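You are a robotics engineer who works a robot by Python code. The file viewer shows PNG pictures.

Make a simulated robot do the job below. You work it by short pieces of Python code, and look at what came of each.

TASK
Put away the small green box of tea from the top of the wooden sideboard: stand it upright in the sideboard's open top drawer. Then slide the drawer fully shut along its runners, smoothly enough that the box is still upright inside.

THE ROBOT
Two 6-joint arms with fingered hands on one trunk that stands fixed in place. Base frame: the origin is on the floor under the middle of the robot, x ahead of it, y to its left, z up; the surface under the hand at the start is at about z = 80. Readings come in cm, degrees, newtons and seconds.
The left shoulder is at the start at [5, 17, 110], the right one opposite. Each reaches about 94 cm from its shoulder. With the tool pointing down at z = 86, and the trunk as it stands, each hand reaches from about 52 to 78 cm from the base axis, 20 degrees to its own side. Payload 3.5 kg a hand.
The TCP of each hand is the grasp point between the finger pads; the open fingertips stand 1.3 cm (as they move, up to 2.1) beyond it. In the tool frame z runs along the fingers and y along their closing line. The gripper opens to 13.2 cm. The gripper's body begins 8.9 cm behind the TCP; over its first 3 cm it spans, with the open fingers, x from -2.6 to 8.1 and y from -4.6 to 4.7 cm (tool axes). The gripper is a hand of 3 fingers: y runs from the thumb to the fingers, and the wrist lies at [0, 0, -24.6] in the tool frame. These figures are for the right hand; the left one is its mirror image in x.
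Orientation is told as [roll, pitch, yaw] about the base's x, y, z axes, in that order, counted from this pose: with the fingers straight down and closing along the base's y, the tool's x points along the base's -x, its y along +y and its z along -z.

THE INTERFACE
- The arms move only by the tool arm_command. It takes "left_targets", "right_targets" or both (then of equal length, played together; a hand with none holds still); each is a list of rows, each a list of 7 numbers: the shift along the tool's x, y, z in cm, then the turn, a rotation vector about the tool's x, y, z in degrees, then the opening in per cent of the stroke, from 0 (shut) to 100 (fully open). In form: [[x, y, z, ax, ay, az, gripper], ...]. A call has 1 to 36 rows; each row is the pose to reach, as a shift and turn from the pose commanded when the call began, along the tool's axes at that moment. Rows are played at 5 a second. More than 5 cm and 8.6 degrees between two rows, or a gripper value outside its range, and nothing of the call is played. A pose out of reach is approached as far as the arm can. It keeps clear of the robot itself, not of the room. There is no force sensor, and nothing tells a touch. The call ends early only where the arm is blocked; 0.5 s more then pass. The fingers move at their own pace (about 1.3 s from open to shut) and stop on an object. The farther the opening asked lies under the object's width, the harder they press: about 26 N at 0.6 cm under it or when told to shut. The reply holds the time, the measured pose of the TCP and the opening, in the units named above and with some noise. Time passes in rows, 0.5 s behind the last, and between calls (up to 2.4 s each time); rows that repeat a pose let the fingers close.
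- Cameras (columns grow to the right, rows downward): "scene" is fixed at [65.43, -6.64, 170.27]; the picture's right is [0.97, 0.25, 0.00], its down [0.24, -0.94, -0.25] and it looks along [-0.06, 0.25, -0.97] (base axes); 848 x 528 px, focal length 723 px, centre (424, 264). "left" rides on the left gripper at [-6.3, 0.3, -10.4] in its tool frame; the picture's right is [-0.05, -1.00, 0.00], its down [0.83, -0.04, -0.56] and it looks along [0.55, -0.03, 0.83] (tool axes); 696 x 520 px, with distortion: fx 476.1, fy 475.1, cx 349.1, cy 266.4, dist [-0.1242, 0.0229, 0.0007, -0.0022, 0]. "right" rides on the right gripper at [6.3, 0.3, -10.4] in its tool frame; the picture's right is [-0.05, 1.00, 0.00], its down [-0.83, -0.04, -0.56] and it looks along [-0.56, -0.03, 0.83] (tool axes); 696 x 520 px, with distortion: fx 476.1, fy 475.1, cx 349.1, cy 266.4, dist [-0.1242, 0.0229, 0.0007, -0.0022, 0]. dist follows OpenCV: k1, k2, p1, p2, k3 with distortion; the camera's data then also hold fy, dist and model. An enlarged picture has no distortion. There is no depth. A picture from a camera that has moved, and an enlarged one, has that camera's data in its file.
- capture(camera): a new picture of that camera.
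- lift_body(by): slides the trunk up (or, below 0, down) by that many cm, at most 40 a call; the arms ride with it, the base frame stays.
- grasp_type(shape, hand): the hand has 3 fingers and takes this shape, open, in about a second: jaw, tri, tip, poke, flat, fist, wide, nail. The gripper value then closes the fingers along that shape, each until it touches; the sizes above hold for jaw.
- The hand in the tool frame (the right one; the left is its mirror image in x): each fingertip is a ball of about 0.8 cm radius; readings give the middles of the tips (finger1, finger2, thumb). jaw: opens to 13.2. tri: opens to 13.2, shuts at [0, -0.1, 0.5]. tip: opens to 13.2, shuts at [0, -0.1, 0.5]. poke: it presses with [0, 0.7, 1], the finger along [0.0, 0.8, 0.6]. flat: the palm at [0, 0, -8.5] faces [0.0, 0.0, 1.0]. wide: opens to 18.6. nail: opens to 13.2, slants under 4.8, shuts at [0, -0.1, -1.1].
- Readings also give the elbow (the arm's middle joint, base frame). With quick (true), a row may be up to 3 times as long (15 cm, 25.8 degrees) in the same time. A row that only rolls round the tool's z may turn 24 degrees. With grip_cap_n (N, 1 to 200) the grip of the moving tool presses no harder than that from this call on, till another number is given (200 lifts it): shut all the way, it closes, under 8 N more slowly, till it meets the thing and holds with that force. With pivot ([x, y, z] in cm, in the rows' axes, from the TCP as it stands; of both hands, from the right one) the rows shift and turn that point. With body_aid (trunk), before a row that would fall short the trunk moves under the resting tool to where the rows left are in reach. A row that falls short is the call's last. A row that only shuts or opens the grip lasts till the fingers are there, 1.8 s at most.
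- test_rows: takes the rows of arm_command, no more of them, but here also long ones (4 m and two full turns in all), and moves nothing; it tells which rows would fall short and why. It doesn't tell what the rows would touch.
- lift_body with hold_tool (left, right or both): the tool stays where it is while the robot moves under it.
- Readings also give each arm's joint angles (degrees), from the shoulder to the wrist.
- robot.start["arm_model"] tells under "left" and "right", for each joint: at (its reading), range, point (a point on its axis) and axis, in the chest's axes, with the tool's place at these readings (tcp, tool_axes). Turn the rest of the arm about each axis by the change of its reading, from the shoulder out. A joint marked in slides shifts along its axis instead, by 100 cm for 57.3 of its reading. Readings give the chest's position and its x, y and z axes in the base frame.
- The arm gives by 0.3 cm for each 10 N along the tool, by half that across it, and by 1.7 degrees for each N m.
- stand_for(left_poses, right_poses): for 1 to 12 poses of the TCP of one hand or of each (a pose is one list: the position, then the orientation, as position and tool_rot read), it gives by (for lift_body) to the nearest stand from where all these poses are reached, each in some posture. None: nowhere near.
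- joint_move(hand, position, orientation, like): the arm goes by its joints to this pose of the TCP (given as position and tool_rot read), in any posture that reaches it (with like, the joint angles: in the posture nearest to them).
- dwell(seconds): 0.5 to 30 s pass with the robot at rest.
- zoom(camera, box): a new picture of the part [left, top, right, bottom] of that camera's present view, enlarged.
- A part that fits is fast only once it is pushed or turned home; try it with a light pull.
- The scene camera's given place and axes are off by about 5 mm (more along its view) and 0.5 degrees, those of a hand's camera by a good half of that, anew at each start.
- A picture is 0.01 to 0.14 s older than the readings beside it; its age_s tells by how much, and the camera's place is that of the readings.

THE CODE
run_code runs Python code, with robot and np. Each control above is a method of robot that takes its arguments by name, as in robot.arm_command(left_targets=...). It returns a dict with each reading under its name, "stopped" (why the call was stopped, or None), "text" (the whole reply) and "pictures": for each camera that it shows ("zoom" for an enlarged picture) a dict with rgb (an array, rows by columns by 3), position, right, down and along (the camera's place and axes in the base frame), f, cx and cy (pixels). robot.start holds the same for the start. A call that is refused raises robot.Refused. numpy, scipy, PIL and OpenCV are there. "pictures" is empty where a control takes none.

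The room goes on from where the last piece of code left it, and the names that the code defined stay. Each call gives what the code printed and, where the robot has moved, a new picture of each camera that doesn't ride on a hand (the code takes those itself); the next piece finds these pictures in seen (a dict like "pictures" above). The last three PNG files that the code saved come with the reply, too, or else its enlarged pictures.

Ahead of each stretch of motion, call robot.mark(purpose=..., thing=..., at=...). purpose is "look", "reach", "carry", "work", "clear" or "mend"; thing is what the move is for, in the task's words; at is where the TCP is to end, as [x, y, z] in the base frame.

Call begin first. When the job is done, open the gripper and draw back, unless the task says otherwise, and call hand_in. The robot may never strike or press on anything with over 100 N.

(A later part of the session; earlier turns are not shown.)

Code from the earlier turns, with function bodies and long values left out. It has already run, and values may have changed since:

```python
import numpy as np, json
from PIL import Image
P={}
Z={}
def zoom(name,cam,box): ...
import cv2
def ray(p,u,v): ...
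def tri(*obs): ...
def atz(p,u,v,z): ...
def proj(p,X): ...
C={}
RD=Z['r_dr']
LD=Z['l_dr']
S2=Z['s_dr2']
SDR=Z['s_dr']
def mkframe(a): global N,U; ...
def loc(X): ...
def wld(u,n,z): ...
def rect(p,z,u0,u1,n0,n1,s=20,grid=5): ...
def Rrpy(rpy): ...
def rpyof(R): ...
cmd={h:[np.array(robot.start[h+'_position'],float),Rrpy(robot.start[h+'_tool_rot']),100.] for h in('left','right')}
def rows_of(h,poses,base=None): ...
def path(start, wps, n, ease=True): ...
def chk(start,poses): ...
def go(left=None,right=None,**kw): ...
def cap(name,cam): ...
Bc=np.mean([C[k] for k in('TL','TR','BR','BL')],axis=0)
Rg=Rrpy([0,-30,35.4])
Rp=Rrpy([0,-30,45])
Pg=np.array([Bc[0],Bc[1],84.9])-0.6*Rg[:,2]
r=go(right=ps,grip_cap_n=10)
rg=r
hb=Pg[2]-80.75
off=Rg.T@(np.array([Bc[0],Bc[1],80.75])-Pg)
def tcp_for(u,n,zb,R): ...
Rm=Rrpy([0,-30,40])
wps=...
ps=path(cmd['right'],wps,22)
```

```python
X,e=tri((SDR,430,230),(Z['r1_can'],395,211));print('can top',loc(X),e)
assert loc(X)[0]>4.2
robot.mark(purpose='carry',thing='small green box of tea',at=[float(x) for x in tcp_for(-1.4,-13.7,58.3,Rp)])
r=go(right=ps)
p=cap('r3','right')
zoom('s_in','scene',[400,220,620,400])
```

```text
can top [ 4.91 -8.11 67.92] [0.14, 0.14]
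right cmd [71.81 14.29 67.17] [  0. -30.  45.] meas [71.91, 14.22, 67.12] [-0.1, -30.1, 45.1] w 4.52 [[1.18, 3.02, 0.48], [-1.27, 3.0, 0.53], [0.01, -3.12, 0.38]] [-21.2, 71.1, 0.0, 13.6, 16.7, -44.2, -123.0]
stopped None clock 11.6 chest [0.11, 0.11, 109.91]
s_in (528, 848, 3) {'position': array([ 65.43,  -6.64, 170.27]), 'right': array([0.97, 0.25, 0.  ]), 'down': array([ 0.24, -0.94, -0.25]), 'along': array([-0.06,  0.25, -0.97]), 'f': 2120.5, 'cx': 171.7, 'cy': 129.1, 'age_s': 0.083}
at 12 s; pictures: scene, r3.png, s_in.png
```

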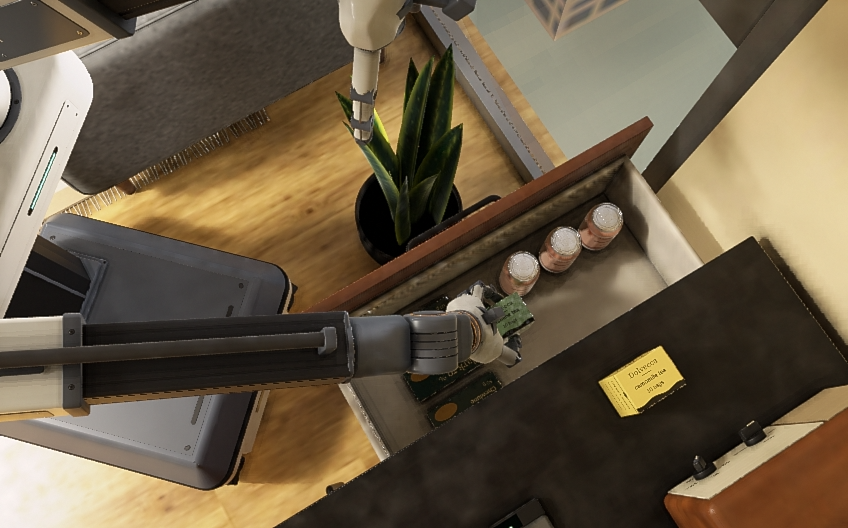

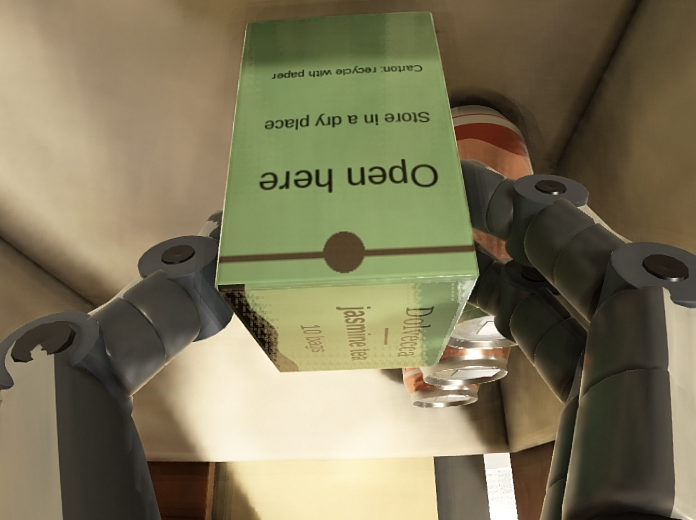

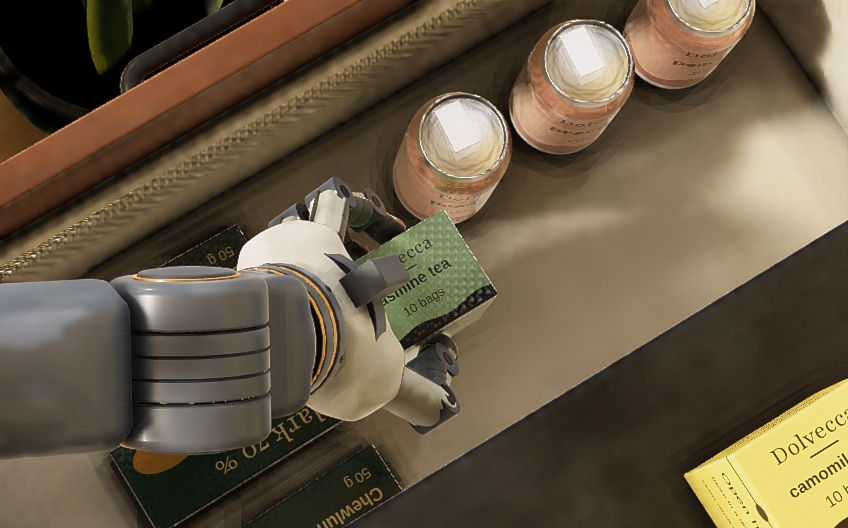

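```python
p=zoom('r3_e','right',[430,0,696,200])
g=cv2.cvtColor(p['rgb'],cv2.COLOR_RGB2GRAY)
Image.fromarray(np.clip((p['rgb'].astype(float)-20)*2.2,0,255).astype('u1')).save('r3_e.png')
for z in (57.5,58,58.5,59):
    print(z,[loc(atz(P['r3'],*q,z)) for q in[(638,3),(556,155),(470,105),(2,238),(90,308)]])
    print('   r1',loc(atz(Z['r1_can'],60,409,z)),loc(atz(Z['r1_can'],220,386,z)),loc(atz(Z['r1_can'],485,0,z)),loc(atz(Z['r1_can'],447,85,z)),'scene',loc(atz(S2,277,244,z)),loc(atz(S2,445,490,z)), 'r0',loc(atz(RD,690,228,z)))
```

```text
r3_e (517, 696, 3) {'position': array([63.99,  7.  , 73.08]), 'right': array([-0.67,  0.74,  0.02]), 'down': array([0.34, 0.28, 0.9 ]), 'along': array([ 0.66,  0.61, -0.44]), 'f': 1052.9, 'cx': -175.5, 'cy': 665.3, 'age_s': 0.081}
57.5 [array([-2.14, -2.42, 57.5 ]), array([ 6.78, -2.72, 57.5 ]), array([ 3.05, -7.94, 57.5 ]), array([ 12.42, -37.23,  57.5 ]), array([ 25.33, -37.92,  57.5 ])]
   r1 [ 26.19 -18.58  57.5 ] [26.4  -9.33 57.5 ] [ 4.98 -1.97 57.5 ] [ 8.62 -2.29 57.5 ] scene [25.81 -2.89 57.5 ] [ 25.61 -21.2   57.5 ] r0 [ 9.2  -2.42 57.5 ]
58 [array([-2.48, -2.76, 58.  ]), array([ 6.15, -3.05, 58.  ]), array([ 2.54, -8.1 , 58.  ]), array([ 11.61, -36.46,  58.  ]), array([ 24.11, -37.12,  58.  ])]
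   r1 [ 25.56 -18.64  58.  ] [25.77 -9.51 58.  ] [ 4.61 -2.24 58.  ] [ 8.2  -2.55 58.  ] scene [25.6  -2.99 58.  ] [ 25.4  -21.21  58.  ] r0 [ 8.84 -2.61 58.  ]
58.5 [array([-2.82, -3.1 , 58.5 ]), array([ 5.53, -3.38, 58.5 ]), array([ 2.04, -8.27, 58.5 ]), array([ 10.8 , -35.68,  58.5 ]), array([ 22.89, -36.32,  58.5 ])]
   r1 [ 24.93 -18.71  58.5 ] [25.14 -9.68 58.5 ] [ 4.23 -2.5  58.5 ] [ 7.78 -2.81 58.5 ] scene [25.39 -3.08 58.5 ] [ 25.19 -21.22  58.5 ] r0 [ 8.48 -2.79 58.5 ]
59 [array([-3.16, -3.44, 59.  ]), array([ 4.9 , -3.71, 59.  ]), array([ 1.53, -8.43, 59.  ]), array([ 10. , -34.9,  59. ]), array([ 21.67, -35.52,  59.  ])]
   r1 [ 24.3  -18.77  59.  ] [24.51 -9.86 59.  ] [ 3.86 -2.76 59.  ] [ 7.36 -3.07 59.  ] scene [25.18 -3.17 59.  ] [ 24.98 -21.23  59.  ] r0 [ 8.12 -2.98 59.  ]
at 12 s; pictures: r3_e.png
```

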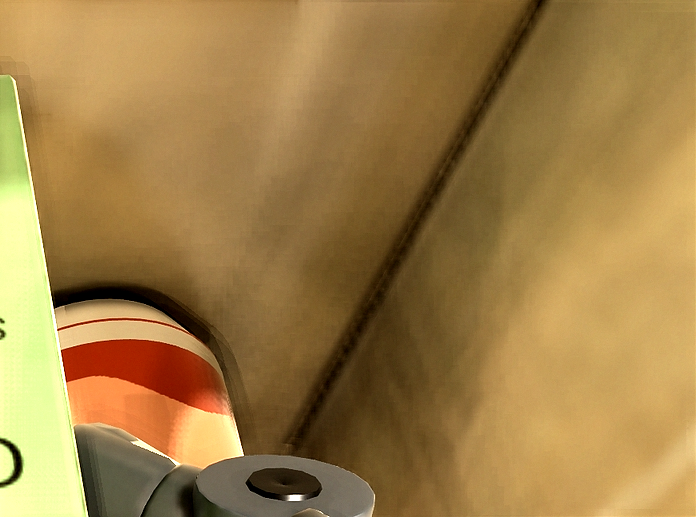

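```python
Pp=tcp_for(-1.4,-13.8,57.95,Rp)
robot.mark(purpose='carry',thing='small green box of tea',at=[float(x) for x in Pp])
ps=path(cmd['right'],[(Pp,Rp,0)],7)
r=go(right=ps)
p=cap('r4','right')
zoom('s_in','scene',[400,220,620,400])
```

```text
right cmd [72.3  14.22 62.62] [  0. -30.  45.] meas [72.31, 14.22, 62.87] [-0.1, -30.3, 44.9] w 4.5 [[1.18, 3.02, 0.48], [-1.27, 3.0, 0.53], [0.01, -3.12, 0.38]] [-21.0, 67.8, 0.0, 14.7, 18.0, -41.0, -124.8]
stopped None clock 13.2 chest [0.07, 0.1, 109.93]
s_in (528, 848, 3) {'position': array([ 65.43,  -6.64, 170.27]), 'right': array([0.97, 0.25, 0.  ]), 'down': array([ 0.24, -0.94, -0.25]), 'along': array([-0.06,  0.25, -0.97]), 'f': 2120.5, 'cx': 171.7, 'cy': 129.1, 'age_s': 0.098}
at 13 s; pictures: scene, r4.png, s_in.png
```

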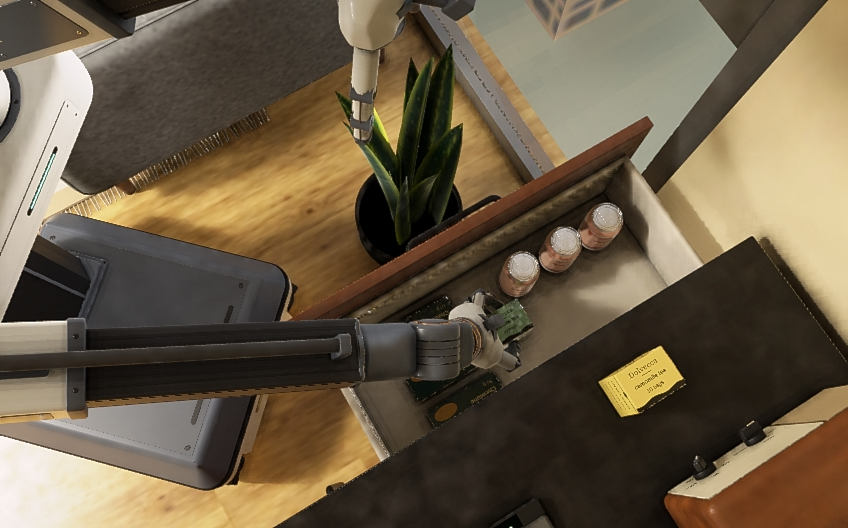

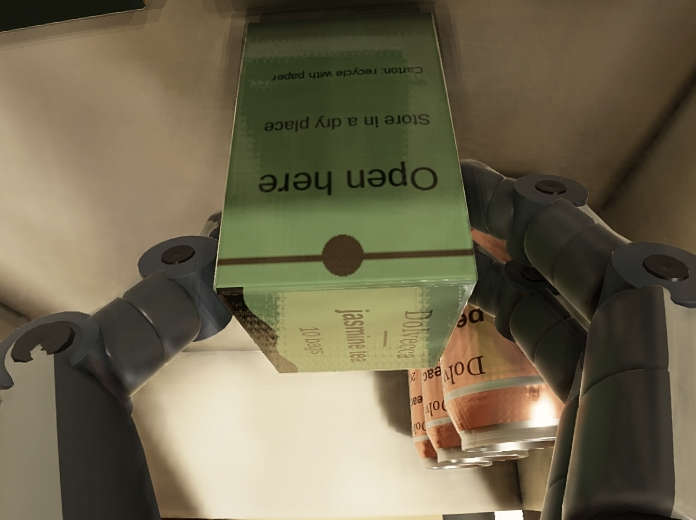

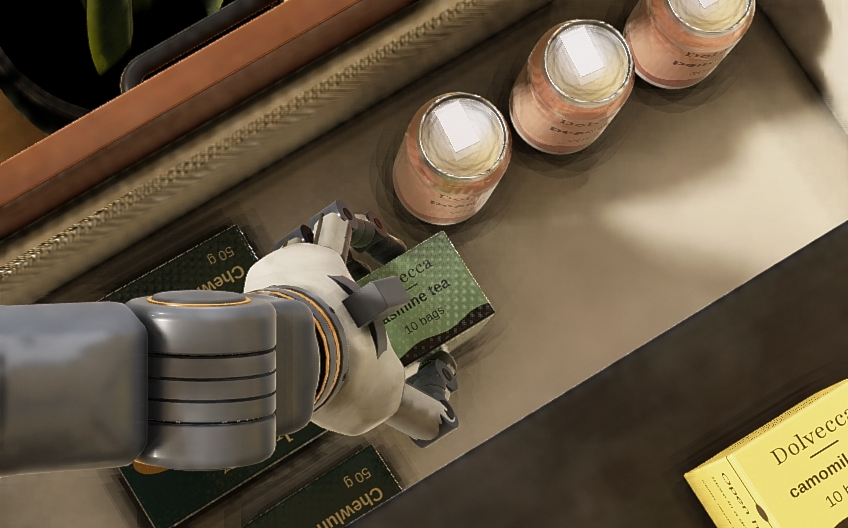

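```python
def atu(p,u_,v_,uu):
    o,d=ray(p,u_,v_);ol=loc(o);dl=np.array([d@U,d@N,d[2]]);return ol+dl*(uu-ol[0])/dl[0]
def atn(p,u_,v_,nn):
    o,d=ray(p,u_,v_);ol=loc(o);dl=np.array([d@U,d@N,d[2]]);return ol+dl*(nn-ol[1])/dl[1]
for uu in (27.6,29.5):
    print(uu,atu(P['r3'],215,464,uu),atu(P['r3'],212,518,uu),atu(P['r3'],209,464,uu))
for nn in (-20,-21,-22,-23):
    print(nn,atn(LD,590,406,nn),atn(LD,490,218,nn),atn(LD,694,476,nn))
Image.fromarray(P['r3']['rgb'][430:520,120:300]).resize((900,450),Image.BICUBIC).save('c.png')
Image.fromarray(P['left']['rgb'][0:200,40:360]).resize((960,600),Image.BICUBIC).save('c2.png')
zoom('s_pl','scene',[310,30,510,270])
```

```text
27.6 [ 27.6  -25.69  70.68] [ 27.6  -25.64  74.79] [ 27.6  -26.19  70.68]
29.5 [ 29.5  -26.29  70.57] [ 29.5  -26.23  74.87] [ 29.5  -26.81  70.57]
-20 [-75.65 -20.    26.48] [-50.72 -20.    26.5 ] [-75.9  -20.    42.12]
-21 [-78.5  -21.    22.98] [-52.61 -21.    23.  ] [-78.76 -21.    39.22]
-22 [-81.36 -22.    19.48] [-54.51 -22.    19.5 ] [-81.62 -22.    36.33]
-23 [-84.21 -23.    15.99] [-56.41 -23.    16.01] [-84.49 -23.    33.43]
s_pl (528, 848, 3) {'position': array([ 65.43,  -6.64, 170.27]), 'right': array([0.97, 0.25, 0.  ]), 'down': array([ 0.24, -0.94, -0.25]), 'along': array([-0.06,  0.25, -0.97]), 'f': 1590.4, 'cx': 454.8, 'cy': 514.8, 'age_s': 0.098}
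at 13 s; pictures: c.png, c2.png, s_pl.png
```

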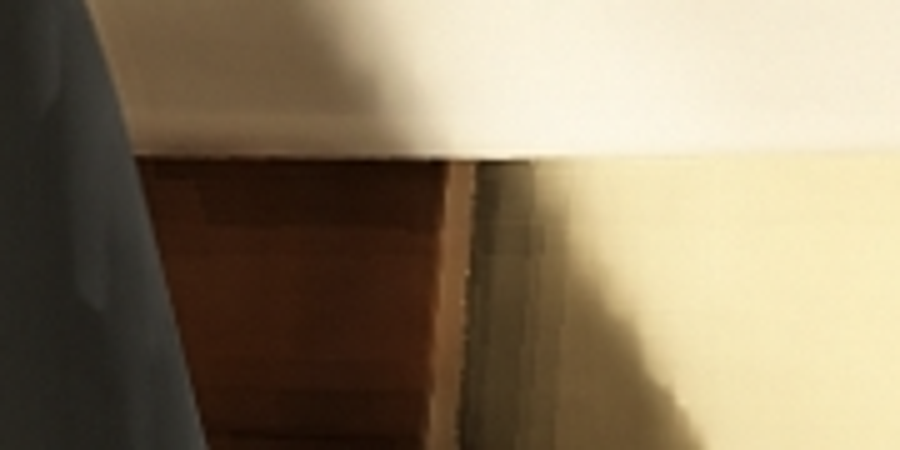

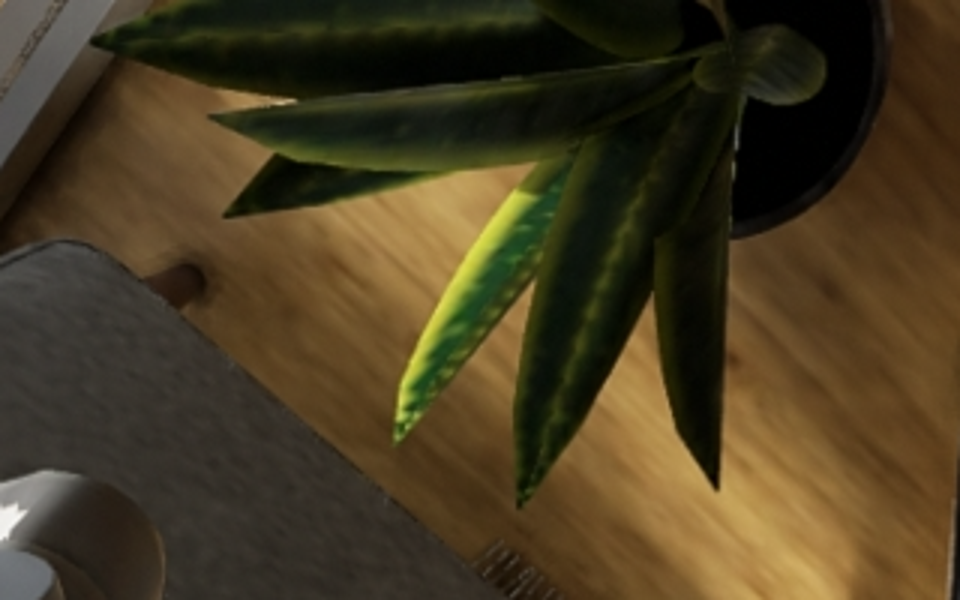

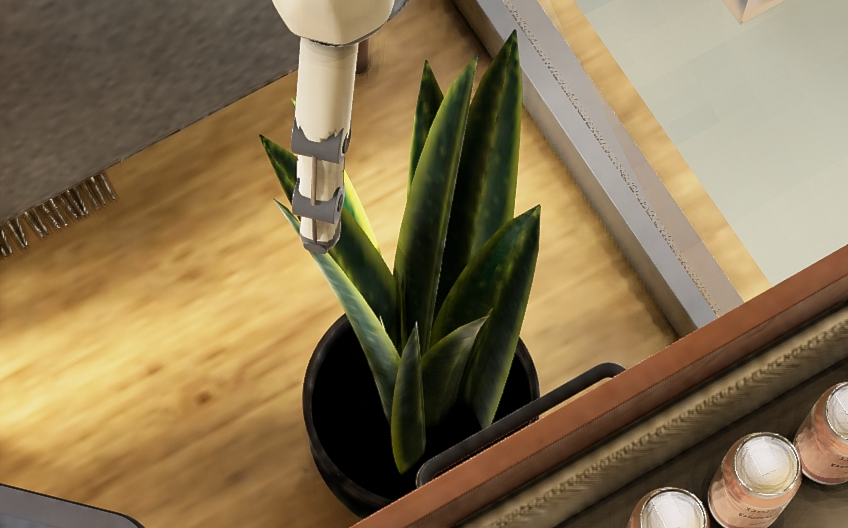

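```python
SP=Z['s_pl'];L0=P['left']
for a,b in [((515,30),(70,14)),((477,55),(110,39)),((426,60),(114,72)),((260,135),(213,169)),((275,198),(279,163))]:
    X,e=tri((SP,*a),(L0,*b));print('leaf',loc(X),e)
zt_=Rp[:,2]
Pend=Pp-31*zt_+1.3*N
robot.mark(purpose='clear',thing='small green box of tea',at=[float(x) for x in Pend])
st=[Pp,Rp,54]
ps=[tuple(st)]+path(st,[(Pp-6*zt_+0.15*N,Rp,54),(Pp-13*zt_+1.3*N,Rp,54),(Pend,Rp,54)],13);print(chk(cmd['right'],ps))
r=go(right=ps)
p=cap('r5','right')
zoom('s_in2','scene',[400,220,620,400])
```

```text
leaf [15.37 29.57 65.81] [0.15, 0.15]
leaf [ 8.02 23.18 77.98] [0.21, 0.21]
leaf [ 8.39 30.69 66.34] [0.23, 0.23]
leaf [-5.69 28.98 71.22] [0.19, 0.19]
leaf [-8.33 20.27 79.56] [0.18, 0.18]
(np.float64(3.72), np.float64(0.0))
right cmd [60.43  4.18 89.47] [  0. -30.  45.] meas [60.34, 4.23, 89.71] [-0.1, -30.1, 44.9] w 7.03 [[1.21, 4.31, 0.49], [-1.16, 4.29, 0.51], [-0.04, -4.46, 0.41]] [-14.9, 91.2, 0.0, 3.5, 16.0, -65.3, -123.4]
stopped None clock 17.3 chest [0.1, 0.09, 109.91]
s_in2 (528, 848, 3) {'position': array([ 65.43,  -6.64, 170.27]), 'right': array([0.97, 0.25, 0.  ]), 'down': array([ 0.24, -0.94, -0.25]), 'along': array([-0.06,  0.25, -0.97]), 'f': 2120.5, 'cx': 171.7, 'cy': 129.1, 'age_s': 0.094}
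at 17 s; pictures: scene, r5.png, s_in2.png
```

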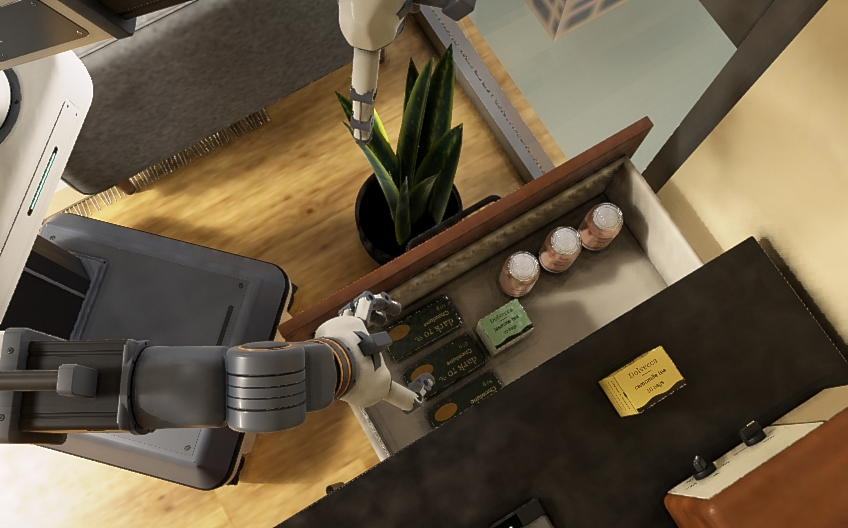

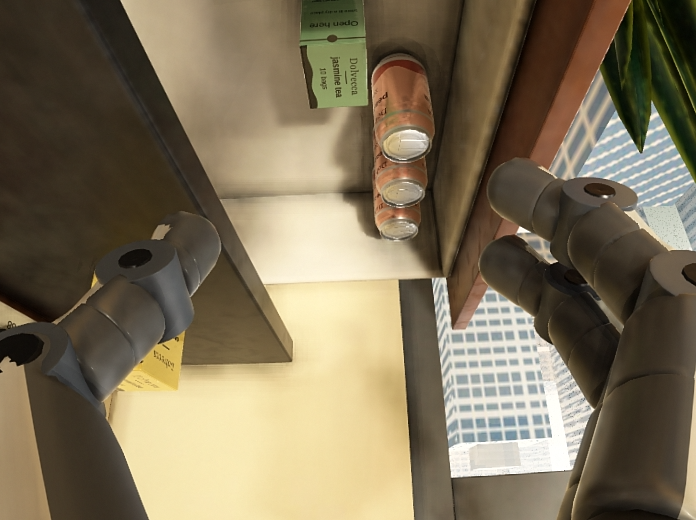

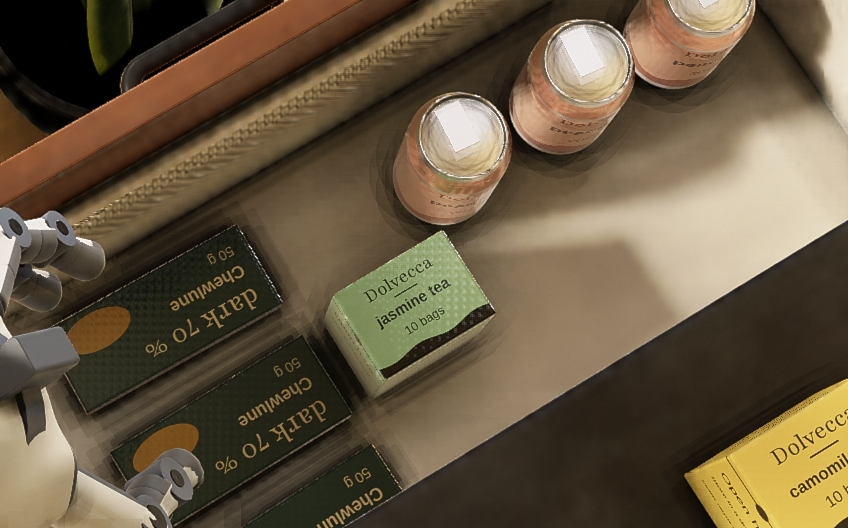

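```python
R5=P['r5']
for a in [(540,206),(490,312),(416,325),(477,55)]:
    X,e=tri((SP,*a),(R5,642,153));print(a,loc(X),e)
print('top edge',atu(R5,293,342,29.3),atu(R5,293,361,29.3),'front',atu(R5,452,329,29.5),atu(R5,466,328,29.5))
print('top corner',loc(tri((S2,667,359),(R5,293,361))[0]), 'front corner',loc(tri((S2,408,66),(R5,452,329))[0]))
p=cap('l1','left')
zoom('l_pl','left',[200,0,420,120])
zoom('r_pl','right',[520,0,696,180])
```

```text
(540, 206) [ 9.65 16.71 65.62] [0.18, 0.18]
(490, 312) [ 0.59  9.34 72.94] [0.43, 0.43]
(416, 325) [-3.75  8.25 76.04] [1.42, 1.42]
(477, 55) [15.16 26.86 60.94] [4.75, 4.75]
top edge [ 29.3  -21.35  77.76] [ 29.3  -21.29  80.19] front [29.5  -1.36 76.8 ] [29.5   0.43 76.75]
top corner [ 29.6  -21.61  80.06] front corner [29.45 -1.53 76.79]
l_pl (517, 696, 3) {'position': array([ 58.55,  28.57, 117.61]), 'right': array([ 0.05, -1.  , -0.  ]), 'down': array([-0.83, -0.05,  0.56]), 'along': array([-0.56, -0.03, -0.83]), 'f': 1432.4, 'cx': 471.5, 'cy': 905.7, 'age_s': 0.086}
r_pl (517, 696, 3) {'position': array([52.72, -3.04, 95.51]), 'right': array([-0.67,  0.74,  0.02]), 'down': array([0.34, 0.28, 0.9 ]), 'along': array([ 0.66,  0.61, -0.44]), 'f': 1159.8, 'cx': -299.7, 'cy': 732.9, 'age_s': 0.092}
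at 17 s; pictures: l1.png, l_pl.png, r_pl.png
```

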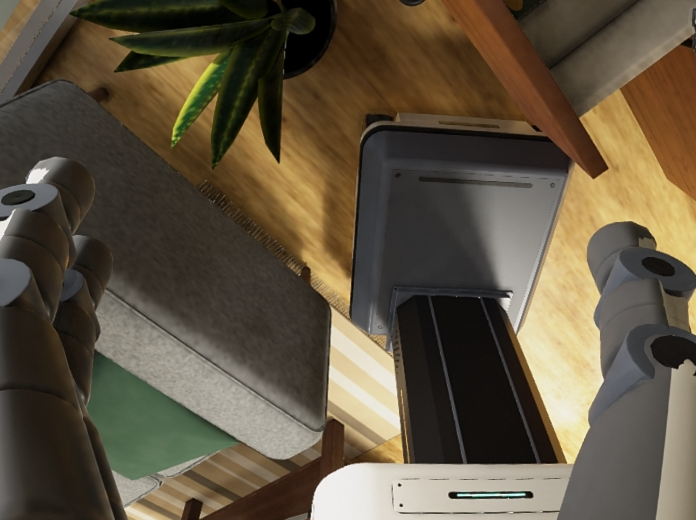

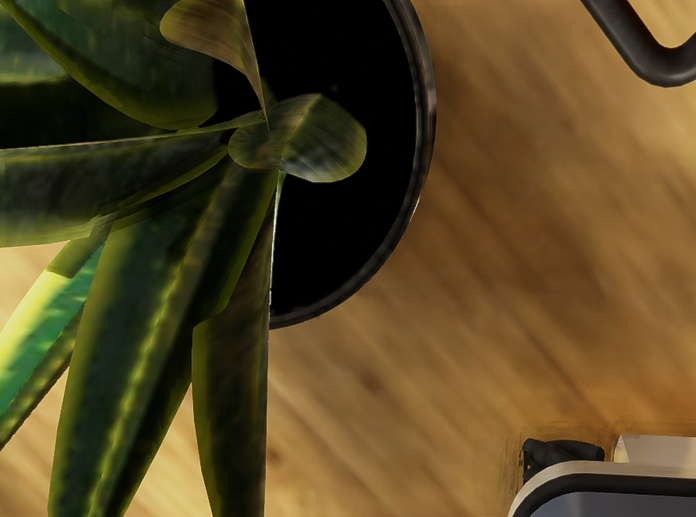

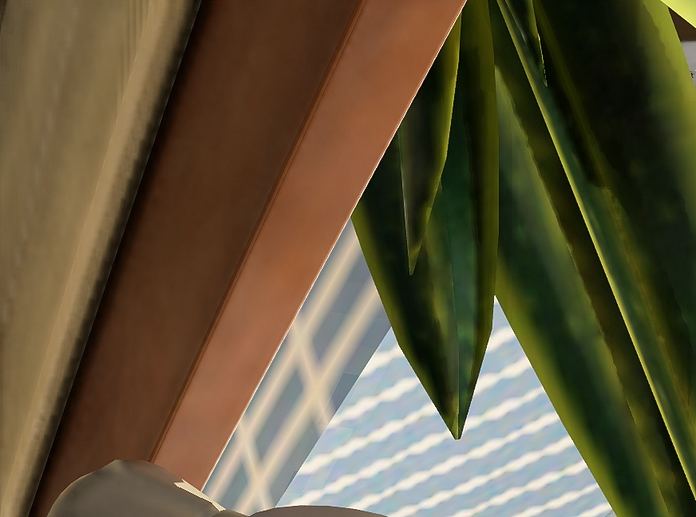

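```python
RPl=Z['r_pl'];LPl=Z['l_pl']
leaves=[]
for a,b in [((540,206),(458,439)),((490,312),(412,274)),((416,325),(546,87))]:
    X,e=tri((SP,*a),(RPl,*b));print(loc(X),e);leaves.append(X)
X,e=tri((SP,416,325),(LPl,268,140));print(loc(X),e)
X,e=tri((SP,490,312),(LPl,268,135));print(loc(X),e)
leaves+=[wld(8.02,23.18,78),wld(-8.33,20.27,79.56),wld(-5.7,29,71.2)]
tipL=np.array([-1.2,0.8,0.5])
def Rl(th): return Rrpy([0,-th,-45])
def push_pose(nface,th,z=71.6,u=0.0):
    R=Rl(th);return (wld(u,nface+0.8,z)-R@np.array([tipL[0],0,tipL[2]]),R,0)
A=push_pose(2.5,38,z=72)
for nf,th in[(2.5,38),(0,38),(-12,50),(-24.5,60)]:
    p_,R_,_=push_pose(nf,th);print(loc(p_),'wrist',loc(p_-24.6*R_[:,2]),'cam',loc(p_+R_@[-8.1,0,-8.9]),'low finger',loc(p_+R_@[1.2,0,0.5]),loc(p_+R_@[1.2,0,-4]))
print(loc(cmd['left'][0]))
test=[(wld(-1.5,7,86),Rrpy([0,-25,-30]),30),A,push_pose(0,38),push_pose(-12,50),push_pose(-25.5,60)]
print(robot.test_rows(left_targets=rows_of('left',test))['text'])
```

```text
[ 9.66 16.68 65.63] [0.15, 0.15]
[ 2.84 12.12 63.75] [0.08, 0.08]
[-1.64 15.15 60.44] [0.1, 0.1]
[-0.84 15.92 57.44] [0.29, 0.29]
[ 0.67 12.32 67.9 ] [2.08, 2.08]
[-0.    4.55 71.26] wrist [-0.01 19.7  90.64] cam [-0.    3.65 83.26] low finger [-0.    5.19 70.12] [-0.    7.96 73.67]
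[-0.    2.05 71.26] wrist [-0.01 17.2  90.64] cam [-0.    1.15 83.26] low finger [-0.    2.69 70.12] [-0.    5.46 73.67]
[ -0.   -10.05  71.  ] wrist [-0.02  8.8  86.81] cam [-0.   -8.43 82.93] low finger [-0.   -9.66 69.76] [-0.   -6.21 72.65]
[ -0.   -22.67  70.81] wrist [-0.02 -1.36 83.11] cam [ -0.   -19.01  82.28] low finger [ -0.   -22.5   69.52] [ -0.   -18.6   71.77]
[ -5.8   10.09 107.33]
every row is in reach
left fingertips at the last pose, as now bent (base frame): [[86.3, 12.9, 71.8], [85.5, 13.7, 69.7], [75.3, 2.9, 70.7]]
at 17 s; pictures: scene
```

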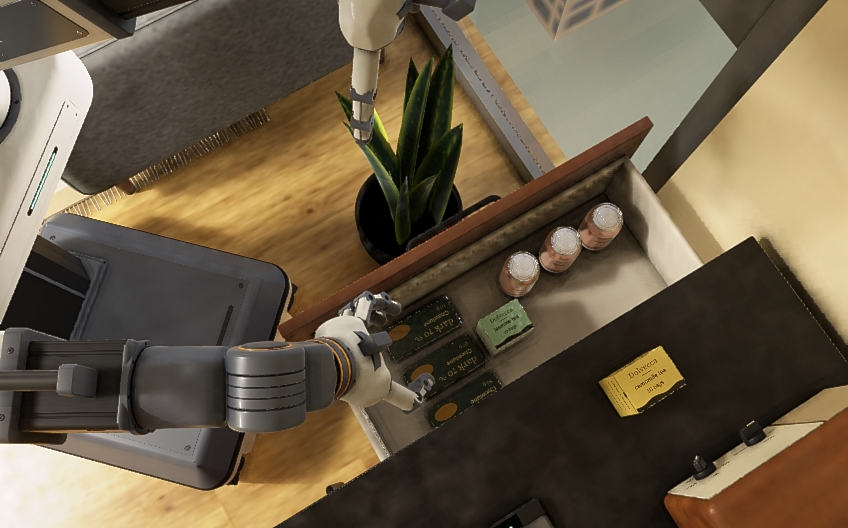

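```python
A=push_pose(2.0,45,z=71.8)
robot.mark(purpose='reach',thing="sideboard's top drawer",at=[float(x) for x in A[0]])
mid=(wld(-1.5,6.5,83),Rrpy([0,-32,-36]),0)
ps=path(cmd['left'],[mid,A],16);print(chk(cmd['left'],ps))
for p_,R_,g_ in ps[::2]: print(loc(p_),rpyof(R_),round(g_))
r=go(left=ps,grip_cap_n=200)
p=cap('l2','left');p=cap('r6','right')
```

```text
(np.float64(3.61), np.float64(6.95))
[ -5.73  10.05 106.98] [-0.04 -0.34 -0.3 ] 99
[ -5.21   9.73 104.28] [-1.03 -3.82 -4.17] 88
[-4.28  9.06 99.3 ] [ -2.24 -10.38 -11.24] 67
[-3.14  8.09 92.8 ] [ -2.58 -19.08 -20.6 ] 40
[-1.96  6.96 85.77] [ -1.16 -28.42 -31.4 ] 11
[-0.94  5.8  79.28] [ -0.27 -36.12 -38.69] 0
[-0.34  4.71 74.33] [ -0.26 -41.64 -42.5 ] 0
[-0.04  4.08 71.65] [ -0.04 -44.62 -44.71] 0
left cmd [60.93 28.02 71.31] [ -0. -45. -45.] meas [61.0, 27.93, 71.5] [0.4, -45.1, -45.6] w 0.0 [[-1.22, 0.52, 0.55], [1.29, 0.5, 0.57], [0.01, -0.85, 0.48]] [28.2, 66.9, 0.0, 6.6, 50.0, -62.3, -6.3]
stopped None clock 21.7 chest [0.09, 0.11, 109.91]
at 22 s; pictures: scene, l2.png, r6.png
```

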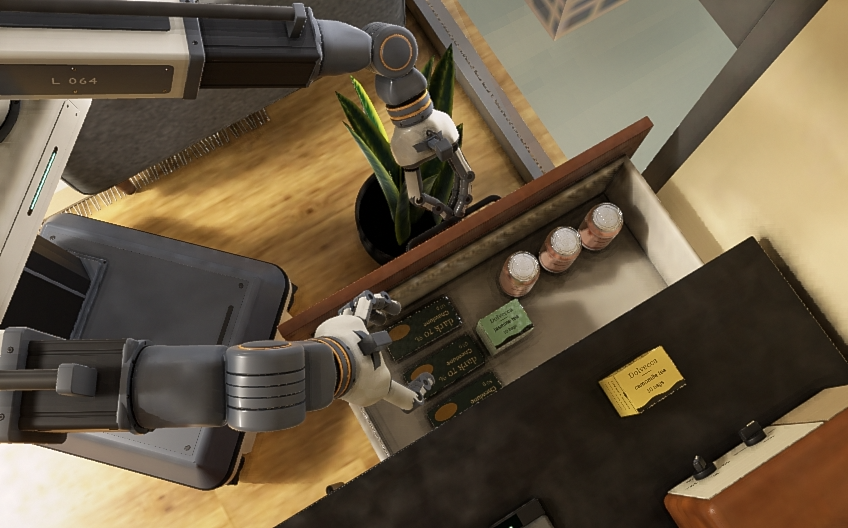

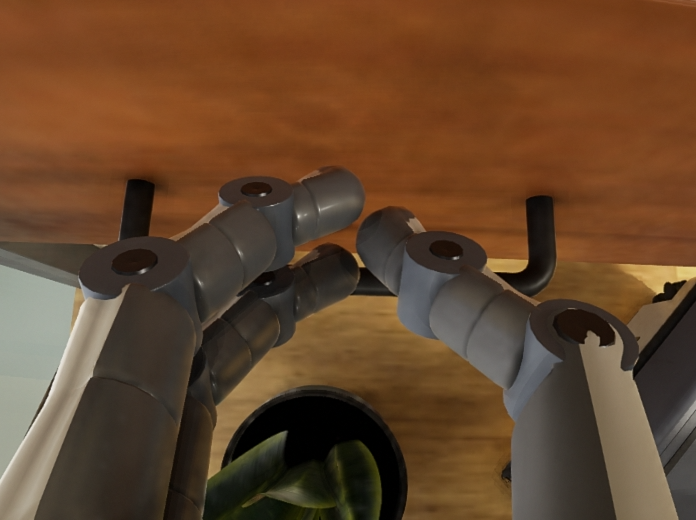

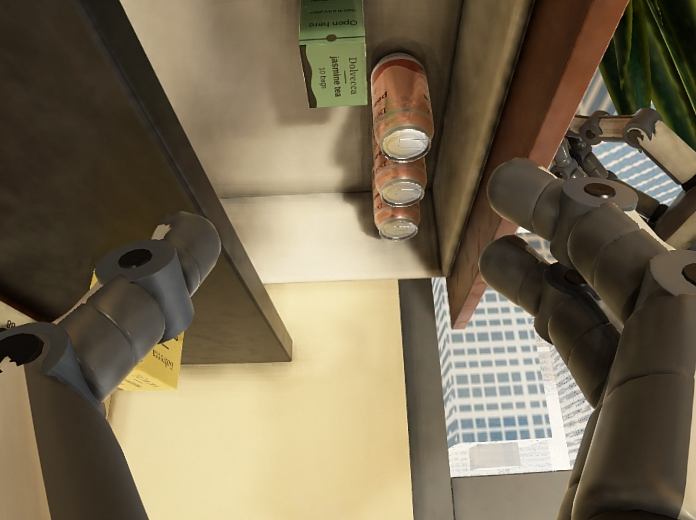

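```python
nend=-25.0;n=32
t=np.arange(1,n+1)/n;q=0.5-0.5*np.cos(np.pi*t)
ps=[push_pose(2.0+(nend-2.0)*x,45+15*min(1,x/0.9),z=71.8) for x in q];print(chk(cmd['left'],ps))
robot.mark(purpose='work',thing="sideboard's top drawer",at=[float(x) for x in ps[-1][0]])
r=go(left=ps)
print('cmd loc',loc(cmd['left'][0]),'meas loc',loc(r['left_position']))
p=cap('l3','left');p=cap('r7','right')
```

```text
(np.float64(1.33), np.float64(0.82))
left cmd [80.12  8.8  71.01] [  0. -60. -45.] meas [79.82, 8.92, 71.14] [0.4, -60.0, -45.5] w 0.0 [[-1.13, -0.08, 0.32], [1.29, -0.07, 0.32], [0.04, -0.12, 0.11]] [6.7, 66.3, 0.0, 13.6, 70.3, -46.3, -5.4]
stopped None clock 28.4 chest [0.09, 0.12, 109.91]
cmd loc [ -0.   -23.17  71.01] meas loc [ -0.13 -22.86  71.14]
at 28 s; pictures: scene, l3.png, r7.png
```

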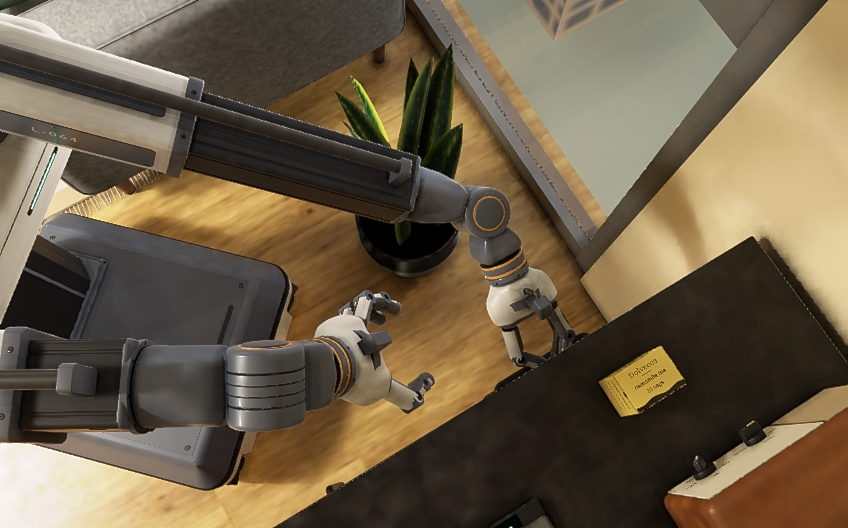

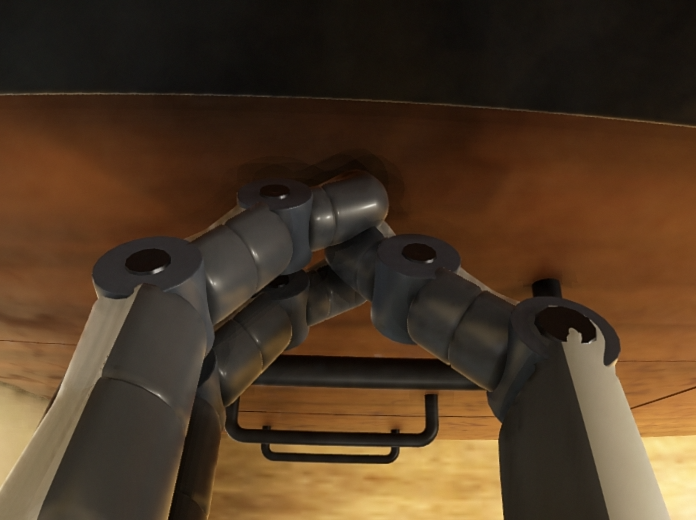

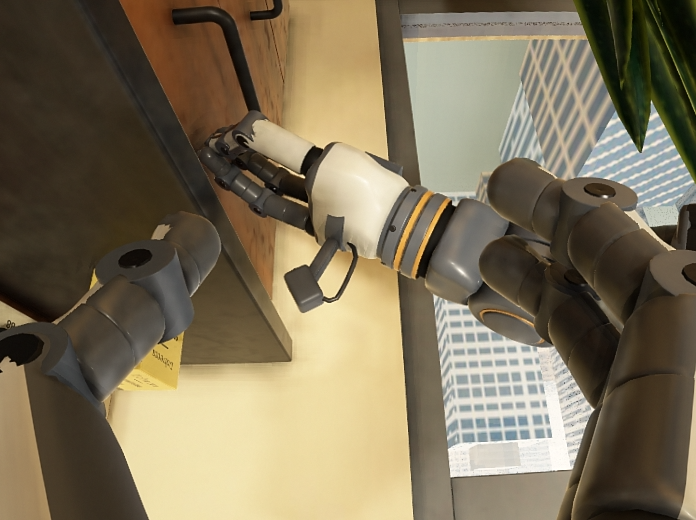

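```python
zoom('r_c1','right',[220,0,340,130])
zoom('l_c1','left',[0,290,130,390])
zoom('l_c2','left',[560,320,696,450])
```

```text
r_c1 (517, 696, 3) {'position': array([52.7 , -2.99, 95.52]), 'right': array([-0.67,  0.74,  0.02]), 'down': array([0.34, 0.28, 0.9 ]), 'along': array([ 0.66,  0.61, -0.44]), 'f': 1727.1, 'cx': 609.7, 'cy': 1018.4, 'age_s': 0.082}
l_c1 (517, 696, 3) {'position': array([75.83, 13.25, 81.76]), 'right': array([-0.69, -0.72,  0.04]), 'down': array([-0.66,  0.61, -0.44]), 'along': array([ 0.29, -0.33, -0.9 ]), 'f': 2195.8, 'cx': 1730.8, 'cy': -104.4, 'age_s': 0.109}
l_c2 (517, 696, 3) {'position': array([75.83, 13.25, 81.76]), 'right': array([-0.69, -0.72,  0.04]), 'down': array([-0.66,  0.61, -0.44]), 'along': array([ 0.29, -0.33, -0.9 ]), 'f': 1679.7, 'cx': -709.2, 'cy': -194.9, 'age_s': 0.109}
at 28 s; pictures: r_c1.png, l_c1.png, l_c2.png
```

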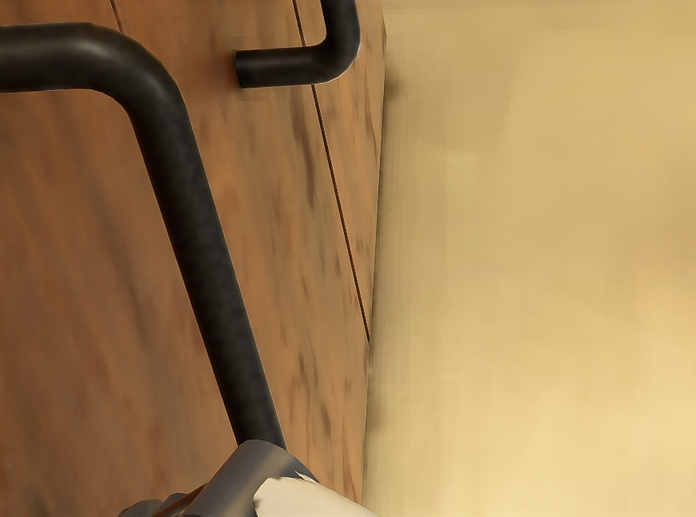

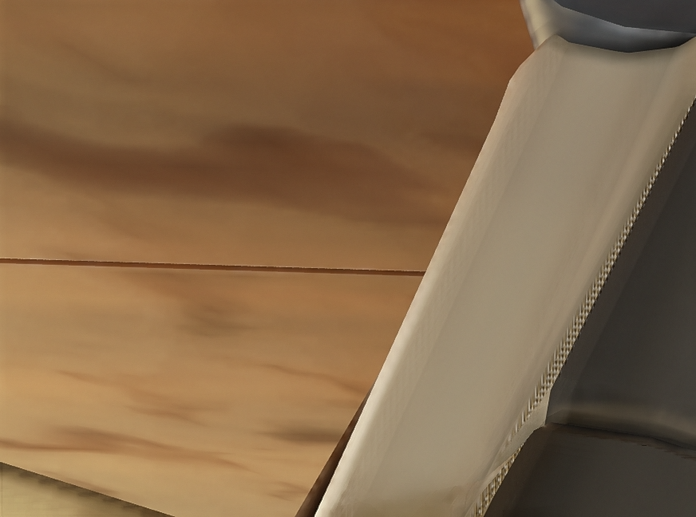

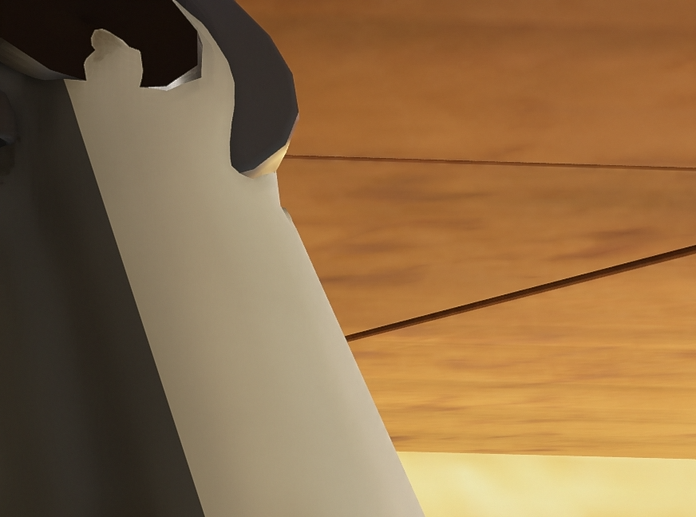

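```python
p0,Rc,_=cmd['left']
P1=p0+3.5*N+np.array([0,0,0.7]);P2=p0+12*N+np.array([0,0,6.5])
robot.mark(purpose='clear',thing="sideboard's top drawer",at=[float(x) for x in P2])
ps=path(cmd['left'],[(P1,Rc,10),(P2,Rc,100)],10);print(chk(cmd['left'],ps))
r=go(left=ps)
p=cap('l4','left');p=cap('r8','right')
zoom('r_c2','right',[150,0,330,200])
```

```text
(np.float64(2.14), np.float64(0.0))
left cmd [71.65 17.29 77.51] [  0. -60. -45.] meas [71.5, 17.37, 77.68] [0.4, -59.9, -45.7] w 10.15 [[-1.25, 6.07, 0.56], [1.21, 6.03, 0.64], [0.05, -6.15, 0.51]] [16.6, 69.7, 0.0, 8.7, 66.8, -56.1, -5.7]
stopped None clock 30.9 chest [0.1, 0.1, 109.91]
r_c2 (517, 696, 3) {'position': array([52.72, -3.05, 95.47]), 'right': array([-0.67,  0.74,  0.02]), 'down': array([0.34, 0.28, 0.9 ]), 'along': array([ 0.66,  0.61, -0.44]), 'f': 1131.4, 'cx': 621.7, 'cy': 675.7, 'age_s': 0.09}
at 31 s; pictures: scene, l4.png, r8.png, r_c2.png
```

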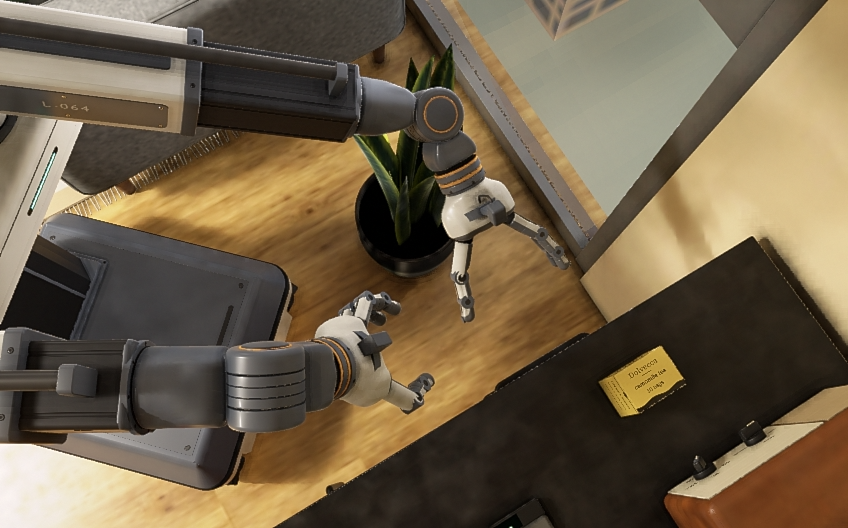

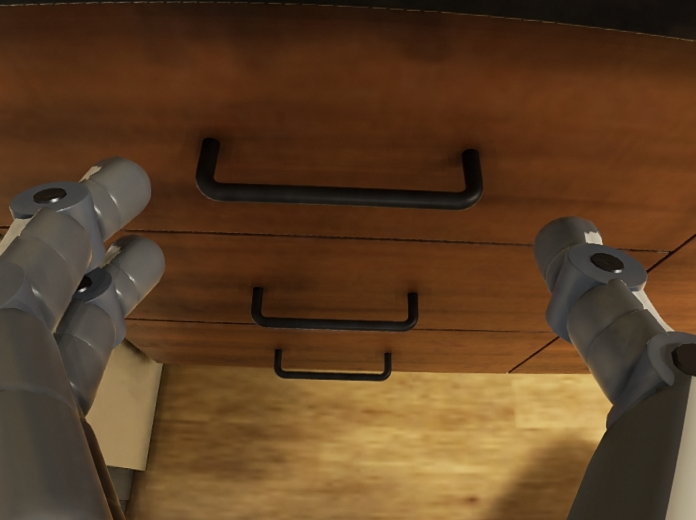

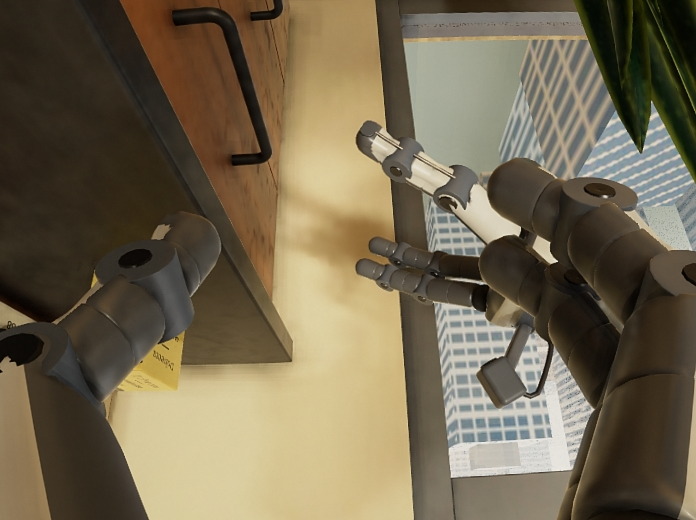

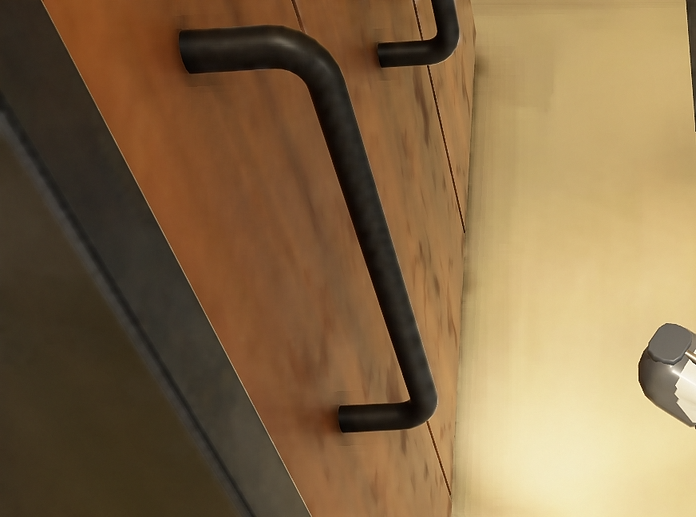

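Request:
hand_in()

```text
Handed in.
```

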